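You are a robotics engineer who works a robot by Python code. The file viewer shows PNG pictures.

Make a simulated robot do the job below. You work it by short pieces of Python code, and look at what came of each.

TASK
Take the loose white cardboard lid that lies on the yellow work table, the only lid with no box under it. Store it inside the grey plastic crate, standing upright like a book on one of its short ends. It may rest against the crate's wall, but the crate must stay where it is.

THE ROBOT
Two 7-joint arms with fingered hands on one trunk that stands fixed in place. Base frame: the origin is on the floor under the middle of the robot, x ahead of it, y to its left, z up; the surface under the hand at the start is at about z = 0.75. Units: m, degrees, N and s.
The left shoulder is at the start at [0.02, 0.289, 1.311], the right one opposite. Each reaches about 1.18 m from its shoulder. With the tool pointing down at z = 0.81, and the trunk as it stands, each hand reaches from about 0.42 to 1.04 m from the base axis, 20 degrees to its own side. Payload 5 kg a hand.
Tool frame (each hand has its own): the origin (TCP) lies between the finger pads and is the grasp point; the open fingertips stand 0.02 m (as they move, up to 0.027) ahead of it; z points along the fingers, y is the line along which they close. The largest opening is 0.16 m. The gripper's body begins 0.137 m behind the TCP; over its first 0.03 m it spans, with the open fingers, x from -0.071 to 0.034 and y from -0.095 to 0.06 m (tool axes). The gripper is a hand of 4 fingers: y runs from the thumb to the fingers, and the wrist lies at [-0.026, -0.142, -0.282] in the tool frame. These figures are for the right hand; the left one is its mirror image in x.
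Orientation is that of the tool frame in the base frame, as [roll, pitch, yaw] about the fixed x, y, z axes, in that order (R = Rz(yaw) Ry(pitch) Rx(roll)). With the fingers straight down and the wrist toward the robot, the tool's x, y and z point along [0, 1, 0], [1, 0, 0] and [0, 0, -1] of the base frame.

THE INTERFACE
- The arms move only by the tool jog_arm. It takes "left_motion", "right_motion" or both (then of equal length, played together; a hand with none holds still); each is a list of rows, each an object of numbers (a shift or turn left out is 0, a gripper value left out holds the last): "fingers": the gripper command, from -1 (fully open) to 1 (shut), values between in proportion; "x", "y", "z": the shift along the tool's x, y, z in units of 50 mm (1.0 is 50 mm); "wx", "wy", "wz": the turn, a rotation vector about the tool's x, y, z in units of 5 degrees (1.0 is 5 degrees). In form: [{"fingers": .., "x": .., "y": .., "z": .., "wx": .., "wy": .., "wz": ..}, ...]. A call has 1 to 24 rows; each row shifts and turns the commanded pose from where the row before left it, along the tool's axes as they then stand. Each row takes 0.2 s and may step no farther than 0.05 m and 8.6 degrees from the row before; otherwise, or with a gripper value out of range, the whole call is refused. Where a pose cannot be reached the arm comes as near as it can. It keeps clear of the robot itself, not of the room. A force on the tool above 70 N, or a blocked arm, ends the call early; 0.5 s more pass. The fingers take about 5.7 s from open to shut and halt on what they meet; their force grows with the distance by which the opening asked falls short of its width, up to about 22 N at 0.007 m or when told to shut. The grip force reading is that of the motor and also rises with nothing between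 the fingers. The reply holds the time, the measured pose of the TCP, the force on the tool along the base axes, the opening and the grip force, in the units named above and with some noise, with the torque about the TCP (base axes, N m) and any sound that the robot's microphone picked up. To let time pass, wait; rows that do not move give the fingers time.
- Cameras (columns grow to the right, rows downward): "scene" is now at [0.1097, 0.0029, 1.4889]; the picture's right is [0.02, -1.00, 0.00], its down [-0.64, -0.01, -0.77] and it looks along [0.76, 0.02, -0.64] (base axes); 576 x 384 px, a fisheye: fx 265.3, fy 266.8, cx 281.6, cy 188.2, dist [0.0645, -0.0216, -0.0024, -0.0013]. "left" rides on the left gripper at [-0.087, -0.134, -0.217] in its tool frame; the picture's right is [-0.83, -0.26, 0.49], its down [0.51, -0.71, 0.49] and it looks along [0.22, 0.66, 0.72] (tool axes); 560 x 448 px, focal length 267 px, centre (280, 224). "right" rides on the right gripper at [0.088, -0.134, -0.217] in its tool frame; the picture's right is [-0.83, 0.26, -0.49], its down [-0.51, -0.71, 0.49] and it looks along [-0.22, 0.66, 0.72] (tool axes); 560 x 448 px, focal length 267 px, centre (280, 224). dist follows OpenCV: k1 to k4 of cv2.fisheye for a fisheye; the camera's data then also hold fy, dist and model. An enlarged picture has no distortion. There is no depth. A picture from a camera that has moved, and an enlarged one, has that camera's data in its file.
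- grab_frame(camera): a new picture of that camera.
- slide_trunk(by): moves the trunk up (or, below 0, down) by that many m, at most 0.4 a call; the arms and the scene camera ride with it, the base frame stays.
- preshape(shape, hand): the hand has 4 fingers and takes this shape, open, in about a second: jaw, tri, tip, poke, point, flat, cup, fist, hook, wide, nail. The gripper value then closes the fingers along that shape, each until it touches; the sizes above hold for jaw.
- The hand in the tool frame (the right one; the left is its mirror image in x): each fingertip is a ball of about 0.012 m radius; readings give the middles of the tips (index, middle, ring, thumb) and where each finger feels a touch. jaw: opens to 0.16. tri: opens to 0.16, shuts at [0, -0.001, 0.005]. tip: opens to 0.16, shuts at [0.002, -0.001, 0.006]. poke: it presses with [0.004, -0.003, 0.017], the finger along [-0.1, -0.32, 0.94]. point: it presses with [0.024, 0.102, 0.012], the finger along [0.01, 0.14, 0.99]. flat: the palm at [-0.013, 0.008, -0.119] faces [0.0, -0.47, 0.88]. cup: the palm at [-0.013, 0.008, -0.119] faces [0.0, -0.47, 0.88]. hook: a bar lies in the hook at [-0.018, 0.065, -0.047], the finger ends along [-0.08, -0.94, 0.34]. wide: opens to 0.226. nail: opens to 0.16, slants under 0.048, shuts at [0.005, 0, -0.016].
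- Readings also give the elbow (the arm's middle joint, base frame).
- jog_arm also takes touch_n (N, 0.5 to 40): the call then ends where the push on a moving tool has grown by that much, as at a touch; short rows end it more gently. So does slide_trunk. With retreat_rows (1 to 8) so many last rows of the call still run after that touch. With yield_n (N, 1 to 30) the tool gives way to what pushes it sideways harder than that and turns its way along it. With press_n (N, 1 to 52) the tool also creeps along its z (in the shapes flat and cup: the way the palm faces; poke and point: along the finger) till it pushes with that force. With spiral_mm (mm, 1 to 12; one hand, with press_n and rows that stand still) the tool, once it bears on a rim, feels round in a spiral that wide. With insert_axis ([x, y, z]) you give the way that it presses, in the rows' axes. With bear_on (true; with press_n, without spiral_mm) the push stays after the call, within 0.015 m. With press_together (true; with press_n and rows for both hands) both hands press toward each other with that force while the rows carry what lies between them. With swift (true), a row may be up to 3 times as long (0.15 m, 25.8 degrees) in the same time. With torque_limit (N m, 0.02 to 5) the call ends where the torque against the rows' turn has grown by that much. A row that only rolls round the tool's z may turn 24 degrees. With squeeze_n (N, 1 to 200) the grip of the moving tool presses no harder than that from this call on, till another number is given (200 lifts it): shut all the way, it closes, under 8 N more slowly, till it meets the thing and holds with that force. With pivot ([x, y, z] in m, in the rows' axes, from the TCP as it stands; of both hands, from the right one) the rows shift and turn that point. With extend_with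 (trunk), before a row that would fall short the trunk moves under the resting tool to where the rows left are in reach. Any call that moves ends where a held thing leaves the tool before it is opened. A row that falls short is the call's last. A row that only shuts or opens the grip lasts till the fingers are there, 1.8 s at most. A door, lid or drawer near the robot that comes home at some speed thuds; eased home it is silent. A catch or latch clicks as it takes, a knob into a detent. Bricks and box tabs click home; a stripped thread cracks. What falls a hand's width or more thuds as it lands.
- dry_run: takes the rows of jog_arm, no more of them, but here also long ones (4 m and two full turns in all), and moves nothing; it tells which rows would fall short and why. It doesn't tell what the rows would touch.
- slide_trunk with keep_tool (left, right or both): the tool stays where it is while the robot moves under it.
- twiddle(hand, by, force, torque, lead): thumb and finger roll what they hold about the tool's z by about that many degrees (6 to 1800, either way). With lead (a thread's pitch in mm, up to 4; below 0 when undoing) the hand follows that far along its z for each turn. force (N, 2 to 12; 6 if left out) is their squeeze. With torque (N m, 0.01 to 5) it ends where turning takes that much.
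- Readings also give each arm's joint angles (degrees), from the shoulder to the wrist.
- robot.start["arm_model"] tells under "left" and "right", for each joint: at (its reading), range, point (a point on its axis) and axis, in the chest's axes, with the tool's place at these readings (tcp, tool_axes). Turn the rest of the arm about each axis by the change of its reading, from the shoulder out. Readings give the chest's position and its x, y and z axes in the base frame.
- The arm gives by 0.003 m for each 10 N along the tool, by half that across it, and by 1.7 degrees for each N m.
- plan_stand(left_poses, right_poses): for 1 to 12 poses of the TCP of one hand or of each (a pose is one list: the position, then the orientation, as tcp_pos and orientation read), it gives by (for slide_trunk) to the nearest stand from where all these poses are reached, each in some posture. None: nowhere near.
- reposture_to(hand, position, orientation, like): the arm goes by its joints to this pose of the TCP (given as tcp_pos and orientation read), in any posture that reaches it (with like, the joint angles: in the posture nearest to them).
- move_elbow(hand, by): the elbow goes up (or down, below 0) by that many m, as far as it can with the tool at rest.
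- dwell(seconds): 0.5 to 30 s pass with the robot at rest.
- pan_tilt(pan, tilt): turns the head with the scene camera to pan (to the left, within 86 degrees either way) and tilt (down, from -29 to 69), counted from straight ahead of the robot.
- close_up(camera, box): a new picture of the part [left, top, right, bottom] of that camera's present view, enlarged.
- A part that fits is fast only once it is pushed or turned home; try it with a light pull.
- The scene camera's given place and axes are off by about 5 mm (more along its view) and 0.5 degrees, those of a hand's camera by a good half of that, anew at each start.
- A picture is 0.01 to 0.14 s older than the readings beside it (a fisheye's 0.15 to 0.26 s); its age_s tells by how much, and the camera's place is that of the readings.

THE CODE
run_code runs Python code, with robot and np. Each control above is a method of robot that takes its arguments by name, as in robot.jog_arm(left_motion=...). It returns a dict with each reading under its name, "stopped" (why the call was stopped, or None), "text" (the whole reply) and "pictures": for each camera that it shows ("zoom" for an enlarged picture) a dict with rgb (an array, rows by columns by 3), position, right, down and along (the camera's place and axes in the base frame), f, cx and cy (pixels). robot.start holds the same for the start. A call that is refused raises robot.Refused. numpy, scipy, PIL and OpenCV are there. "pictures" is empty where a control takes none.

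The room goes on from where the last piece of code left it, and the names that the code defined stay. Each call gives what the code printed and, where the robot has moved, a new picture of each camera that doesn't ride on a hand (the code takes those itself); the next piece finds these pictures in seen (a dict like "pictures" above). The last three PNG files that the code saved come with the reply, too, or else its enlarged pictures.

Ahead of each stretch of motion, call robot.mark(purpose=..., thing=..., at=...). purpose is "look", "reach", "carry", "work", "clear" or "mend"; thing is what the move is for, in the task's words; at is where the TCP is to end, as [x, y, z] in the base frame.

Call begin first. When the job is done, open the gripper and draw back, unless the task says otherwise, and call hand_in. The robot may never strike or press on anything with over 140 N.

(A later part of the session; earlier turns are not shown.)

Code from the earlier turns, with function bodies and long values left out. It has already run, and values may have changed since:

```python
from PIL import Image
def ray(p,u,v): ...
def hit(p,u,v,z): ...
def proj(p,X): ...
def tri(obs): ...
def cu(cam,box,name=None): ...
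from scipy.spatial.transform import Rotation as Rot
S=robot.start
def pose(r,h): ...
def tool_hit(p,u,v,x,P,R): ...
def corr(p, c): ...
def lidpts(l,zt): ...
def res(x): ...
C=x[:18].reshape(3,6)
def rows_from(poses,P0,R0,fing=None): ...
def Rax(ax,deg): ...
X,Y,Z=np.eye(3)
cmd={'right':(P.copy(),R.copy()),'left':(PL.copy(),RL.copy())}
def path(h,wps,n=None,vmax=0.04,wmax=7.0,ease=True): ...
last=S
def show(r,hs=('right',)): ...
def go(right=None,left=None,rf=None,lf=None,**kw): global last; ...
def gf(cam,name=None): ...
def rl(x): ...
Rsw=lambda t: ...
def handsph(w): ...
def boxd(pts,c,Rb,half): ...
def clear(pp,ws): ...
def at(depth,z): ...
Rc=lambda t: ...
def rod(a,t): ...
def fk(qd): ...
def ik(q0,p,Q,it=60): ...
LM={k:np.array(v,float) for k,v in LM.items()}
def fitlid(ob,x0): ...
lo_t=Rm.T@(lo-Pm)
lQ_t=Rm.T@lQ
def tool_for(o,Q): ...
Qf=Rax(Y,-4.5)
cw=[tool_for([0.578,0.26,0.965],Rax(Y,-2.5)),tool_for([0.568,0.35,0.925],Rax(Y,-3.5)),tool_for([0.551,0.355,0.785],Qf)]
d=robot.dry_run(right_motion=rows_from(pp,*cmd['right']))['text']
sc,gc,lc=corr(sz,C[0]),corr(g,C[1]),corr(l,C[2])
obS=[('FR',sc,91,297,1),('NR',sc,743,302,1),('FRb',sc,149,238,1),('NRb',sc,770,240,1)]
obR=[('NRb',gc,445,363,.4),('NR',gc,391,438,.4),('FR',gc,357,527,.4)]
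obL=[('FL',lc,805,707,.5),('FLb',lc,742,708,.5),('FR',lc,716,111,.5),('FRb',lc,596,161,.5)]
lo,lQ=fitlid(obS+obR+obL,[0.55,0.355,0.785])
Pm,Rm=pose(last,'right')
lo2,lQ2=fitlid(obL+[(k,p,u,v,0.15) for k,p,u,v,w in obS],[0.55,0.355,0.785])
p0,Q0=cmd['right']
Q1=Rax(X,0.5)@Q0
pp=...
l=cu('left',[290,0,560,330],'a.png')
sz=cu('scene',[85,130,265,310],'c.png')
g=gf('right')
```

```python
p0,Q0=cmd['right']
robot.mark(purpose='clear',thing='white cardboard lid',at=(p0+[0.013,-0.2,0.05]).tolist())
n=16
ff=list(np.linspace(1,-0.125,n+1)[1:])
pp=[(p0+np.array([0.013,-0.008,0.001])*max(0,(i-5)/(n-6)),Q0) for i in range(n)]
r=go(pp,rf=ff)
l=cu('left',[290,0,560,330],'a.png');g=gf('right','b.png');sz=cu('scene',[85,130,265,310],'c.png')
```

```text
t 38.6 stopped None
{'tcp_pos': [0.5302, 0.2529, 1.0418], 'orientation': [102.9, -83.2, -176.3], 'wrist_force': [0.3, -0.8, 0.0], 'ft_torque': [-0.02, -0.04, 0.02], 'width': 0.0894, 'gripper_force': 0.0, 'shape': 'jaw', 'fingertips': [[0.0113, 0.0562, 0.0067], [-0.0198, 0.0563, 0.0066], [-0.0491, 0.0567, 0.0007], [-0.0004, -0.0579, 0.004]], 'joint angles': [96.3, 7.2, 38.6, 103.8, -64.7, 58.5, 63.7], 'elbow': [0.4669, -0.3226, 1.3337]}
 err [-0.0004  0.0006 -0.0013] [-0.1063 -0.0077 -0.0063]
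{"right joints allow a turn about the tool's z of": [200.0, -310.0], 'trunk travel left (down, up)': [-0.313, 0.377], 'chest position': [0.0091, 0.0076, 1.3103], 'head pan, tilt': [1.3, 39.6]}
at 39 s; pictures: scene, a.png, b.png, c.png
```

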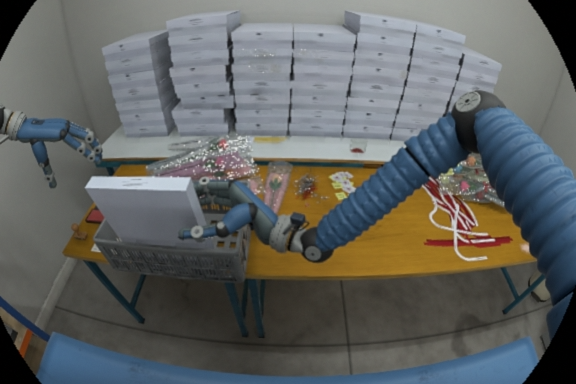

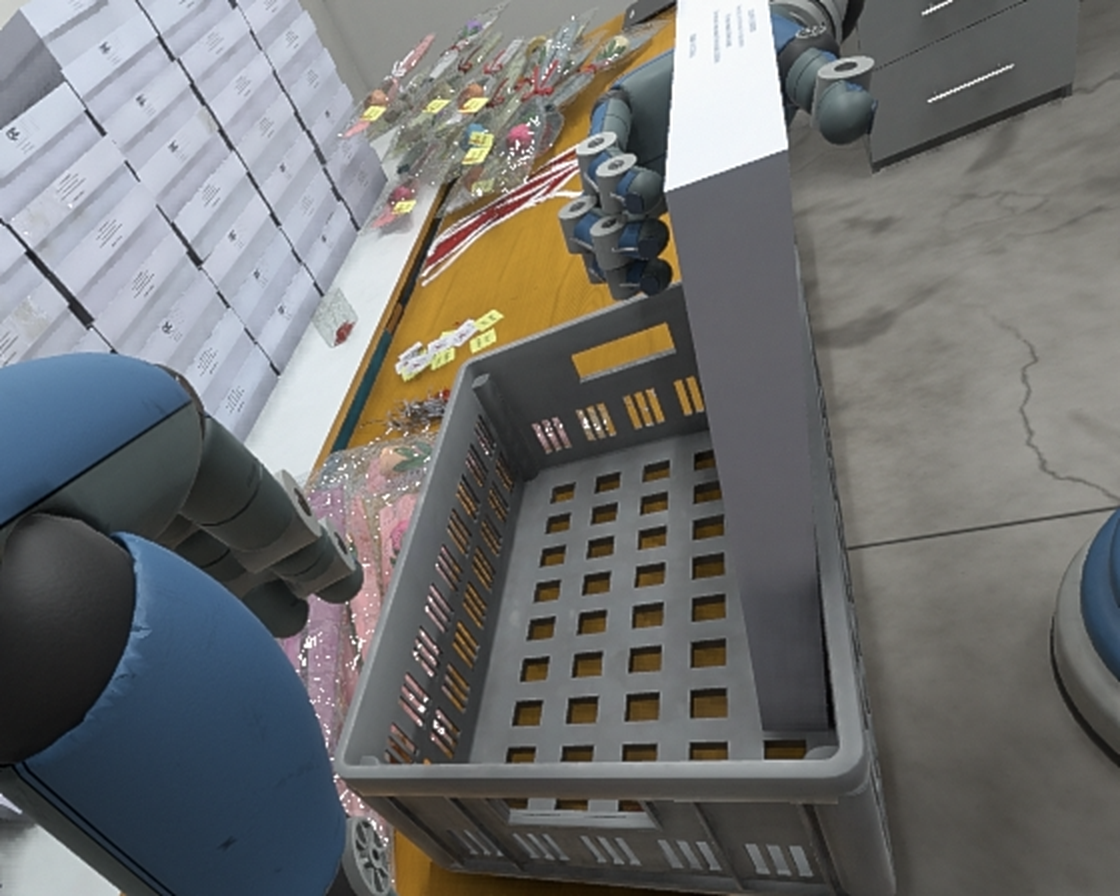

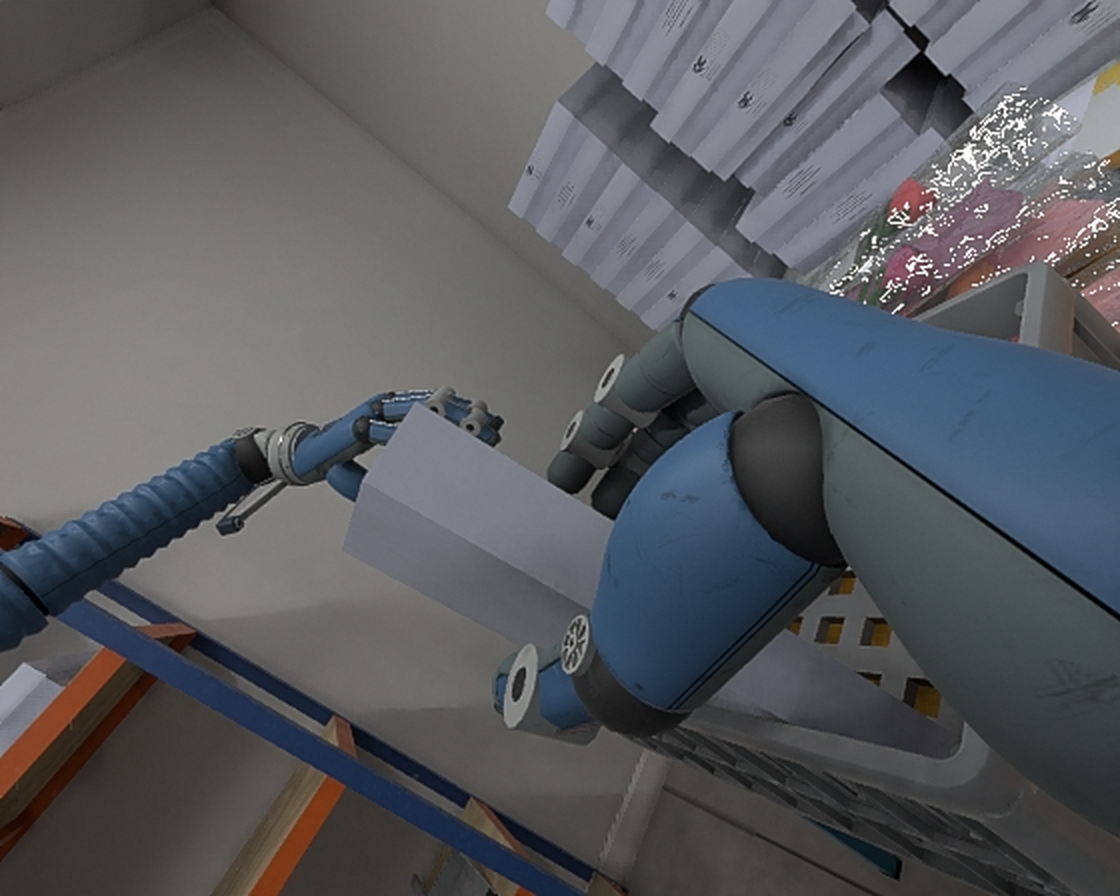

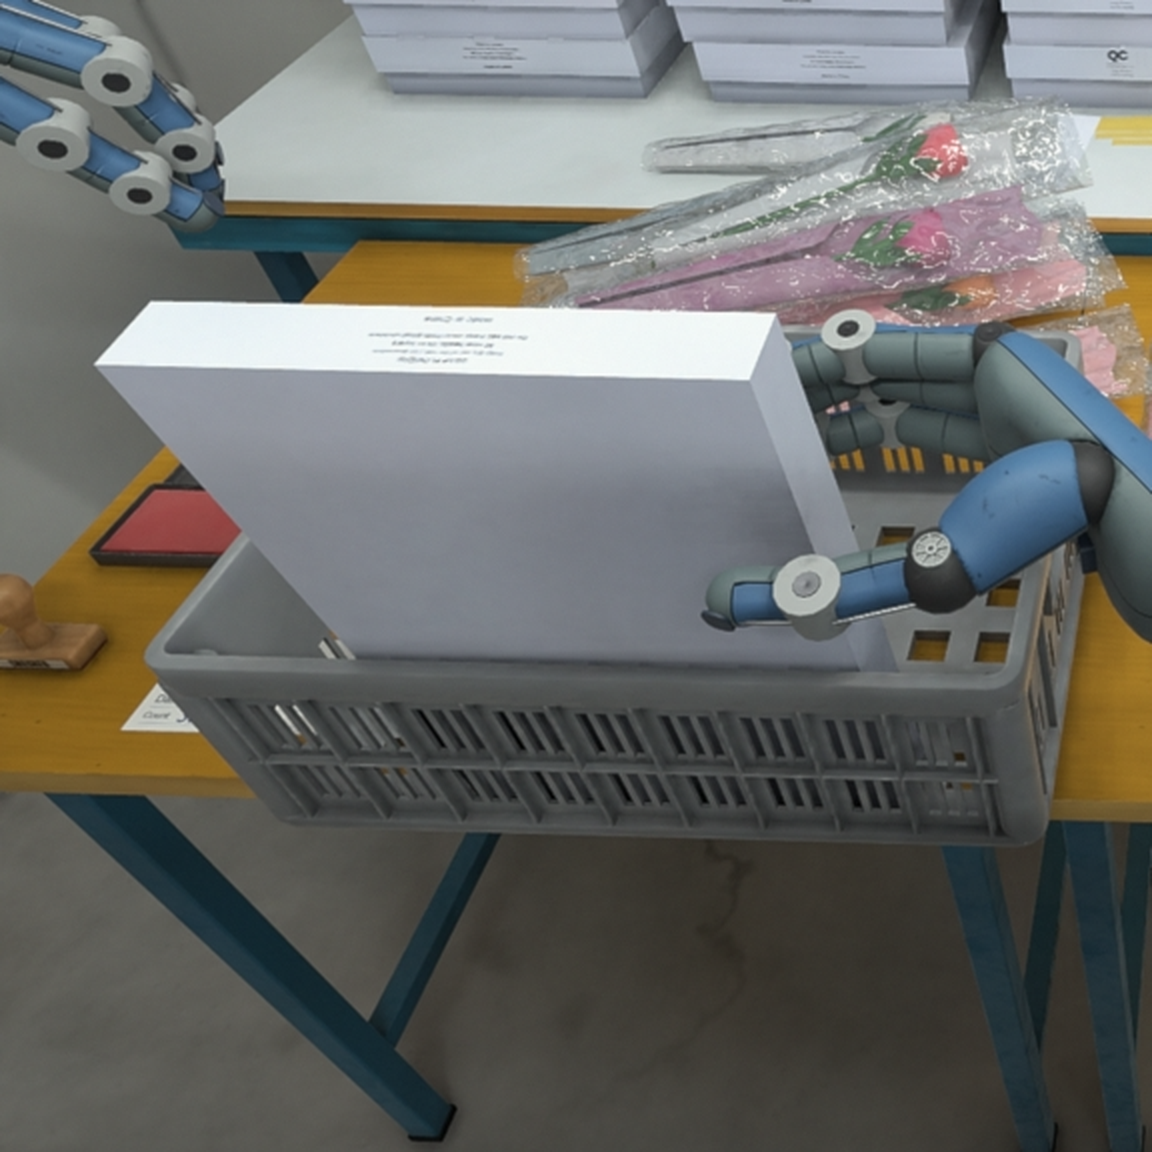

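```python
p0,Q0=cmd['right']
pp=path('right',[(p0+[0,-0.08,0.005],Q0),(p0+[0.01,-0.25,0.05],Q0)],n=12,vmax=0.025)
ff=list(np.linspace(-0.125,-1,13)[1:])
d=robot.dry_run(right_motion=rows_from(pp,*cmd['right']))['text'];print(d)
robot.mark(purpose='clear',thing='white cardboard lid',at=pp[-1][0].tolist())
if d.startswith('every row'):
    r=go(pp,rf=ff)
    l=cu('left',[290,0,560,330],'a.png');sz=cu('scene',[85,130,265,310],'b.png');s_end=gf('scene')
    Image.fromarray(np.vstack([S['pictures']['scene']['rgb'][100:320],s_end['rgb'][100:320]])).resize((1728,1320),Image.LANCZOS).save('c.png')
```

```text
every row is in reach
right fingertips at the last pose, as now bent (base frame): [[0.59, 0.026, 1.111], [0.595, 0.025, 1.08], [0.6, 0.021, 1.051], [0.484, -0.009, 1.087]]
t 41.5 stopped None
{'tcp_pos': [0.5404, 0.0025, 1.093], 'orientation': [103.1, -83.3, -176.6], 'wrist_force': [-0.9, 0.0, 0.5], 'ft_torque': [0.03, -0.02, 0.03], 'width': 0.1505, 'gripper_force': 0.0, 'shape': 'jaw', 'fingertips': [[0.0114, 0.092, 0.0048], [-0.0193, 0.0925, 0.0059], [-0.0492, 0.093, 0.0012], [0.0002, -0.0933, 0.0037]], 'joint angles': [110.7, 30.2, 21.2, 114.7, -88.8, 62.7, 79.4], 'elbow': [0.3994, -0.5047, 1.4193]}
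 err [-0.0002  0.0002 -0.0001] [-0.1359  0.0907 -0.1076]
{"right joints allow a turn about the tool's z of": [70.0, -310.0], 'trunk travel left (down, up)': [-0.313, 0.377], 'chest position': [0.0094, 0.0046, 1.3108], 'head pan, tilt': [1.3, 39.6]}
at 44 s; pictures: scene, a.png, b.png, c.png
```

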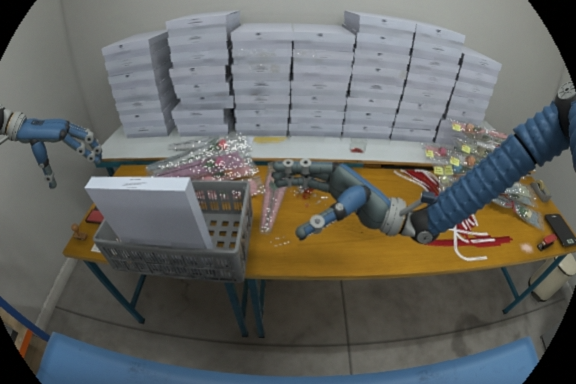

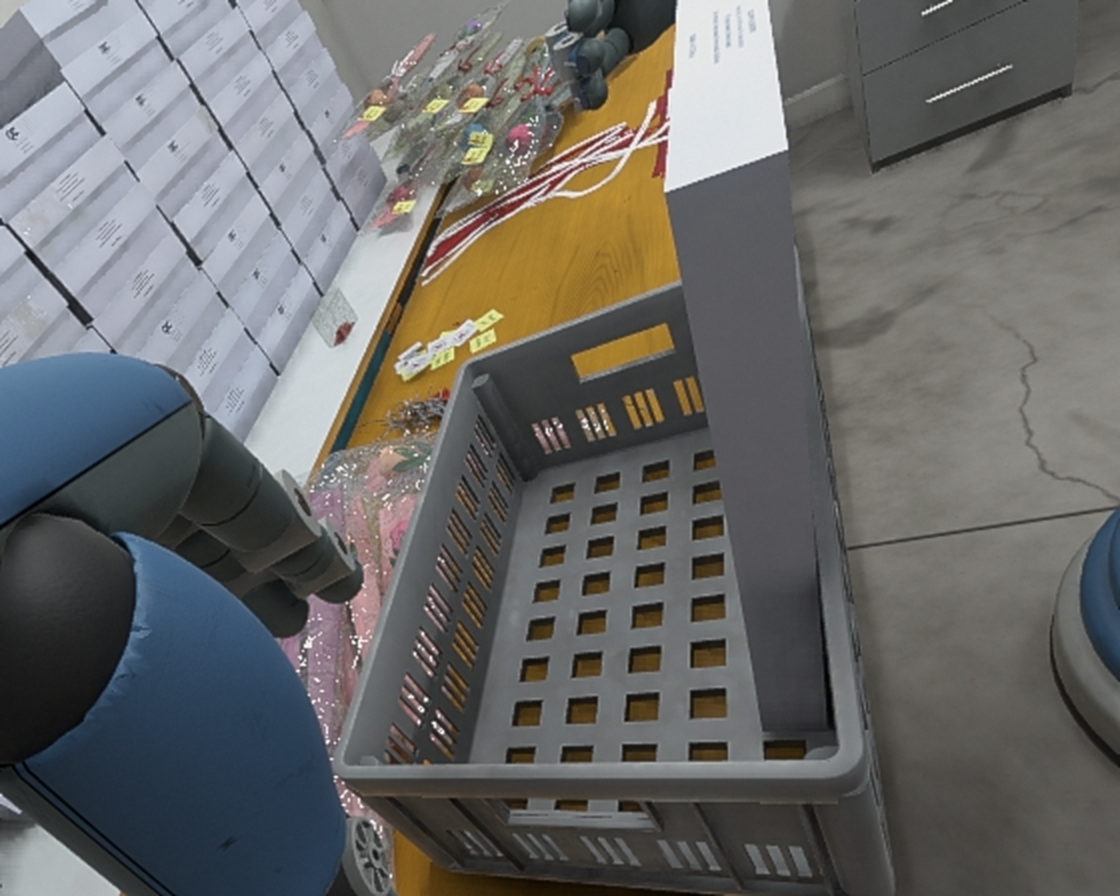

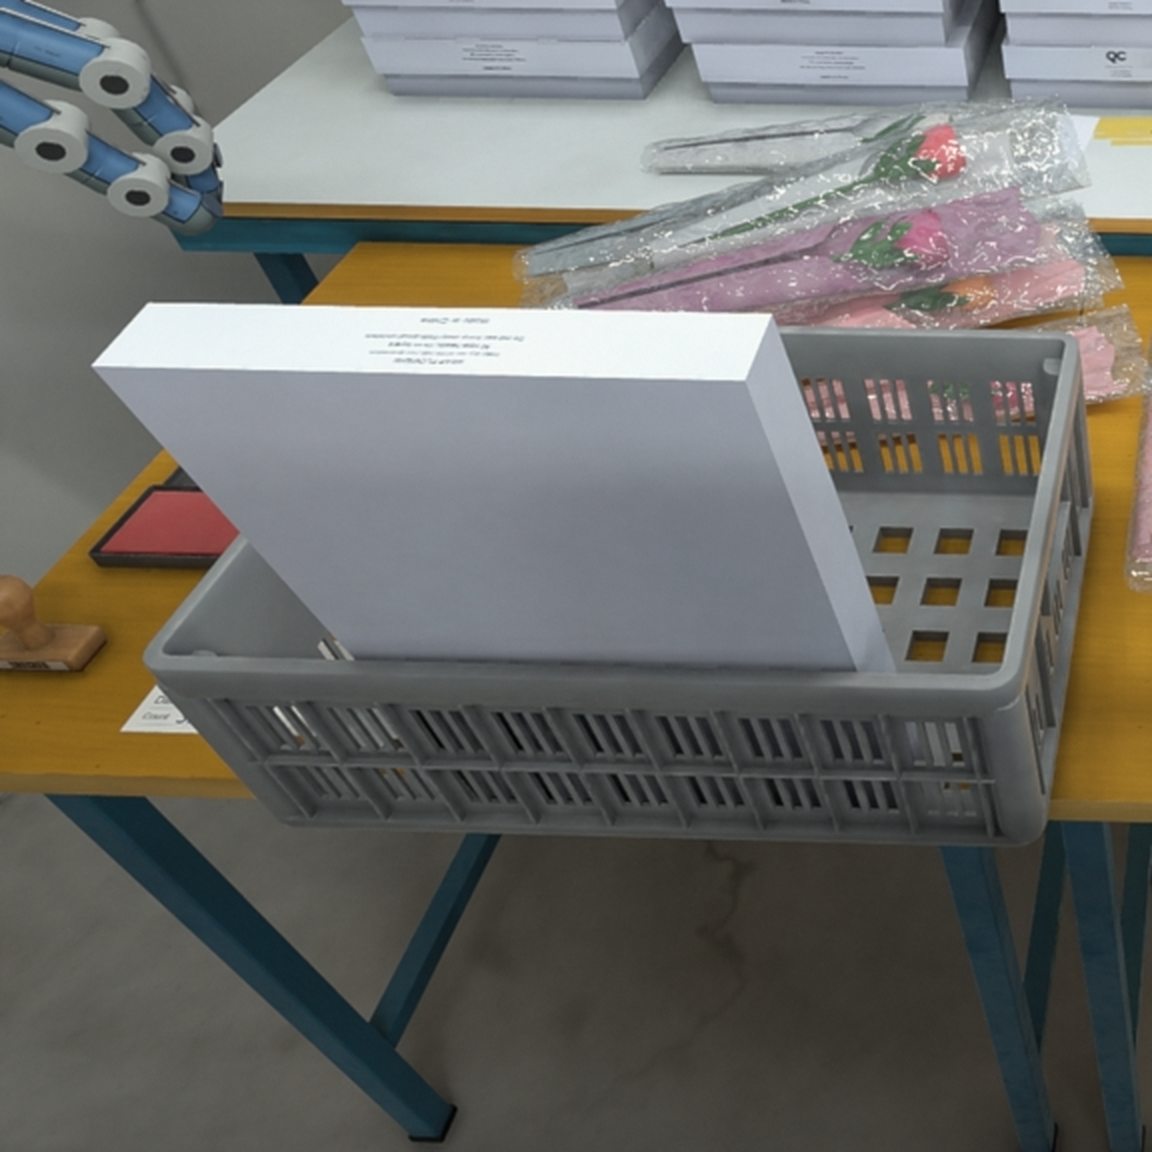

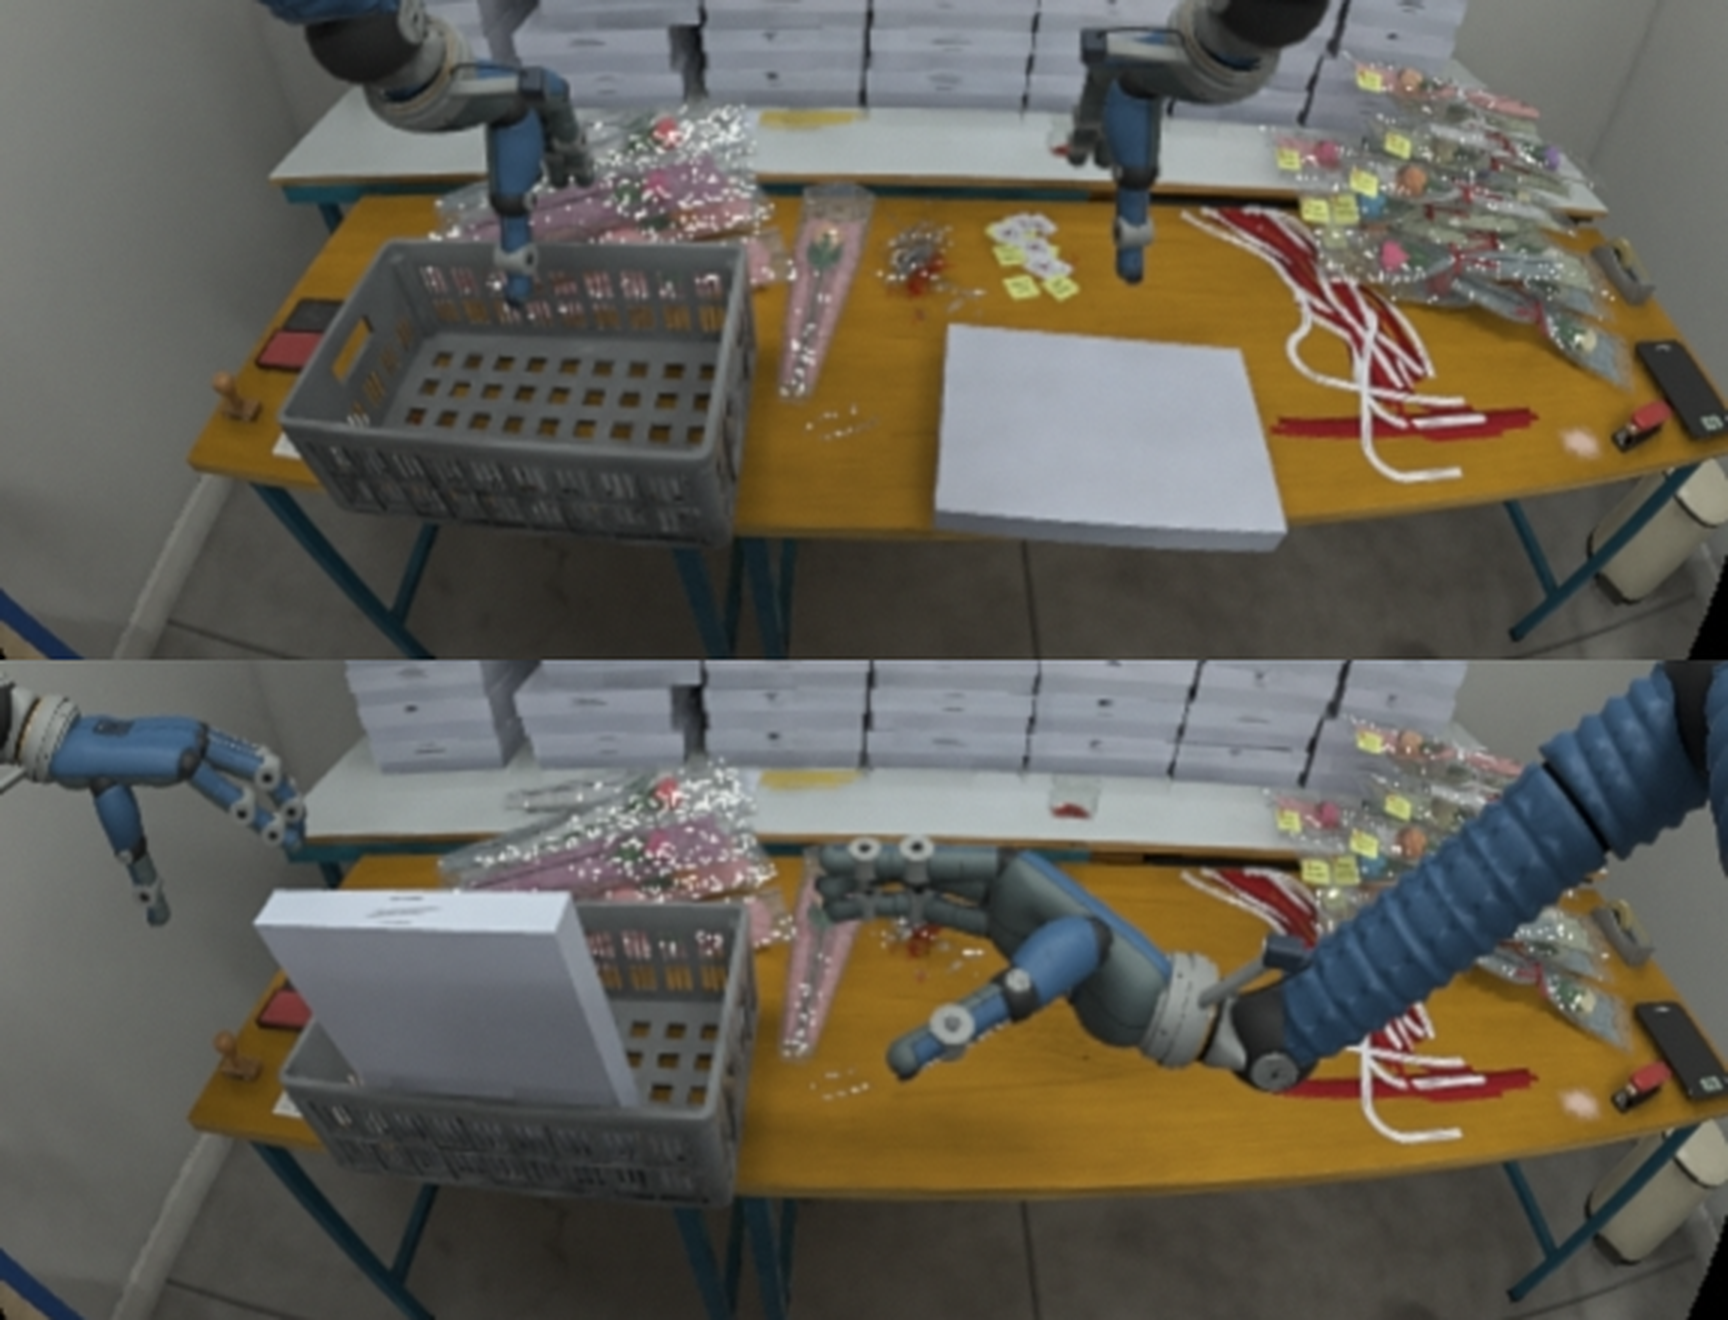

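```python
sc,lc=corr(sz,C[0]),corr(l,C[2])
lo,lQ=fitlid([('FR',sc,92,366,1),('NR',sc,746,381,1),('FRb',sc,148,303,1),('NRb',sc,772,314,1),('FR',lc,787,150,.5),('FRb',lc,664,192,.5),('FL',lc,827,730,.5),('FLb',lc,763,731,.5)],[0.535,0.35,0.76])
print('lean',np.degrees(np.arccos(lQ[2,2])))
```

```text
lid [0.5376 0.3541 0.7627] [ 0.0658 -5.367   0.0976] [-0.   0.6 -0.3 -1.1  0.6  0.5 -0.4  0.9 -0.2 -1.  -0.3  0.3  0.2  0.7
 -0.4 -0.2]
lean 5.367432323642451
at 44 s; pictures: none, as the robot has not moved
```

Request:
hand_in()

```text
Handed in.
```

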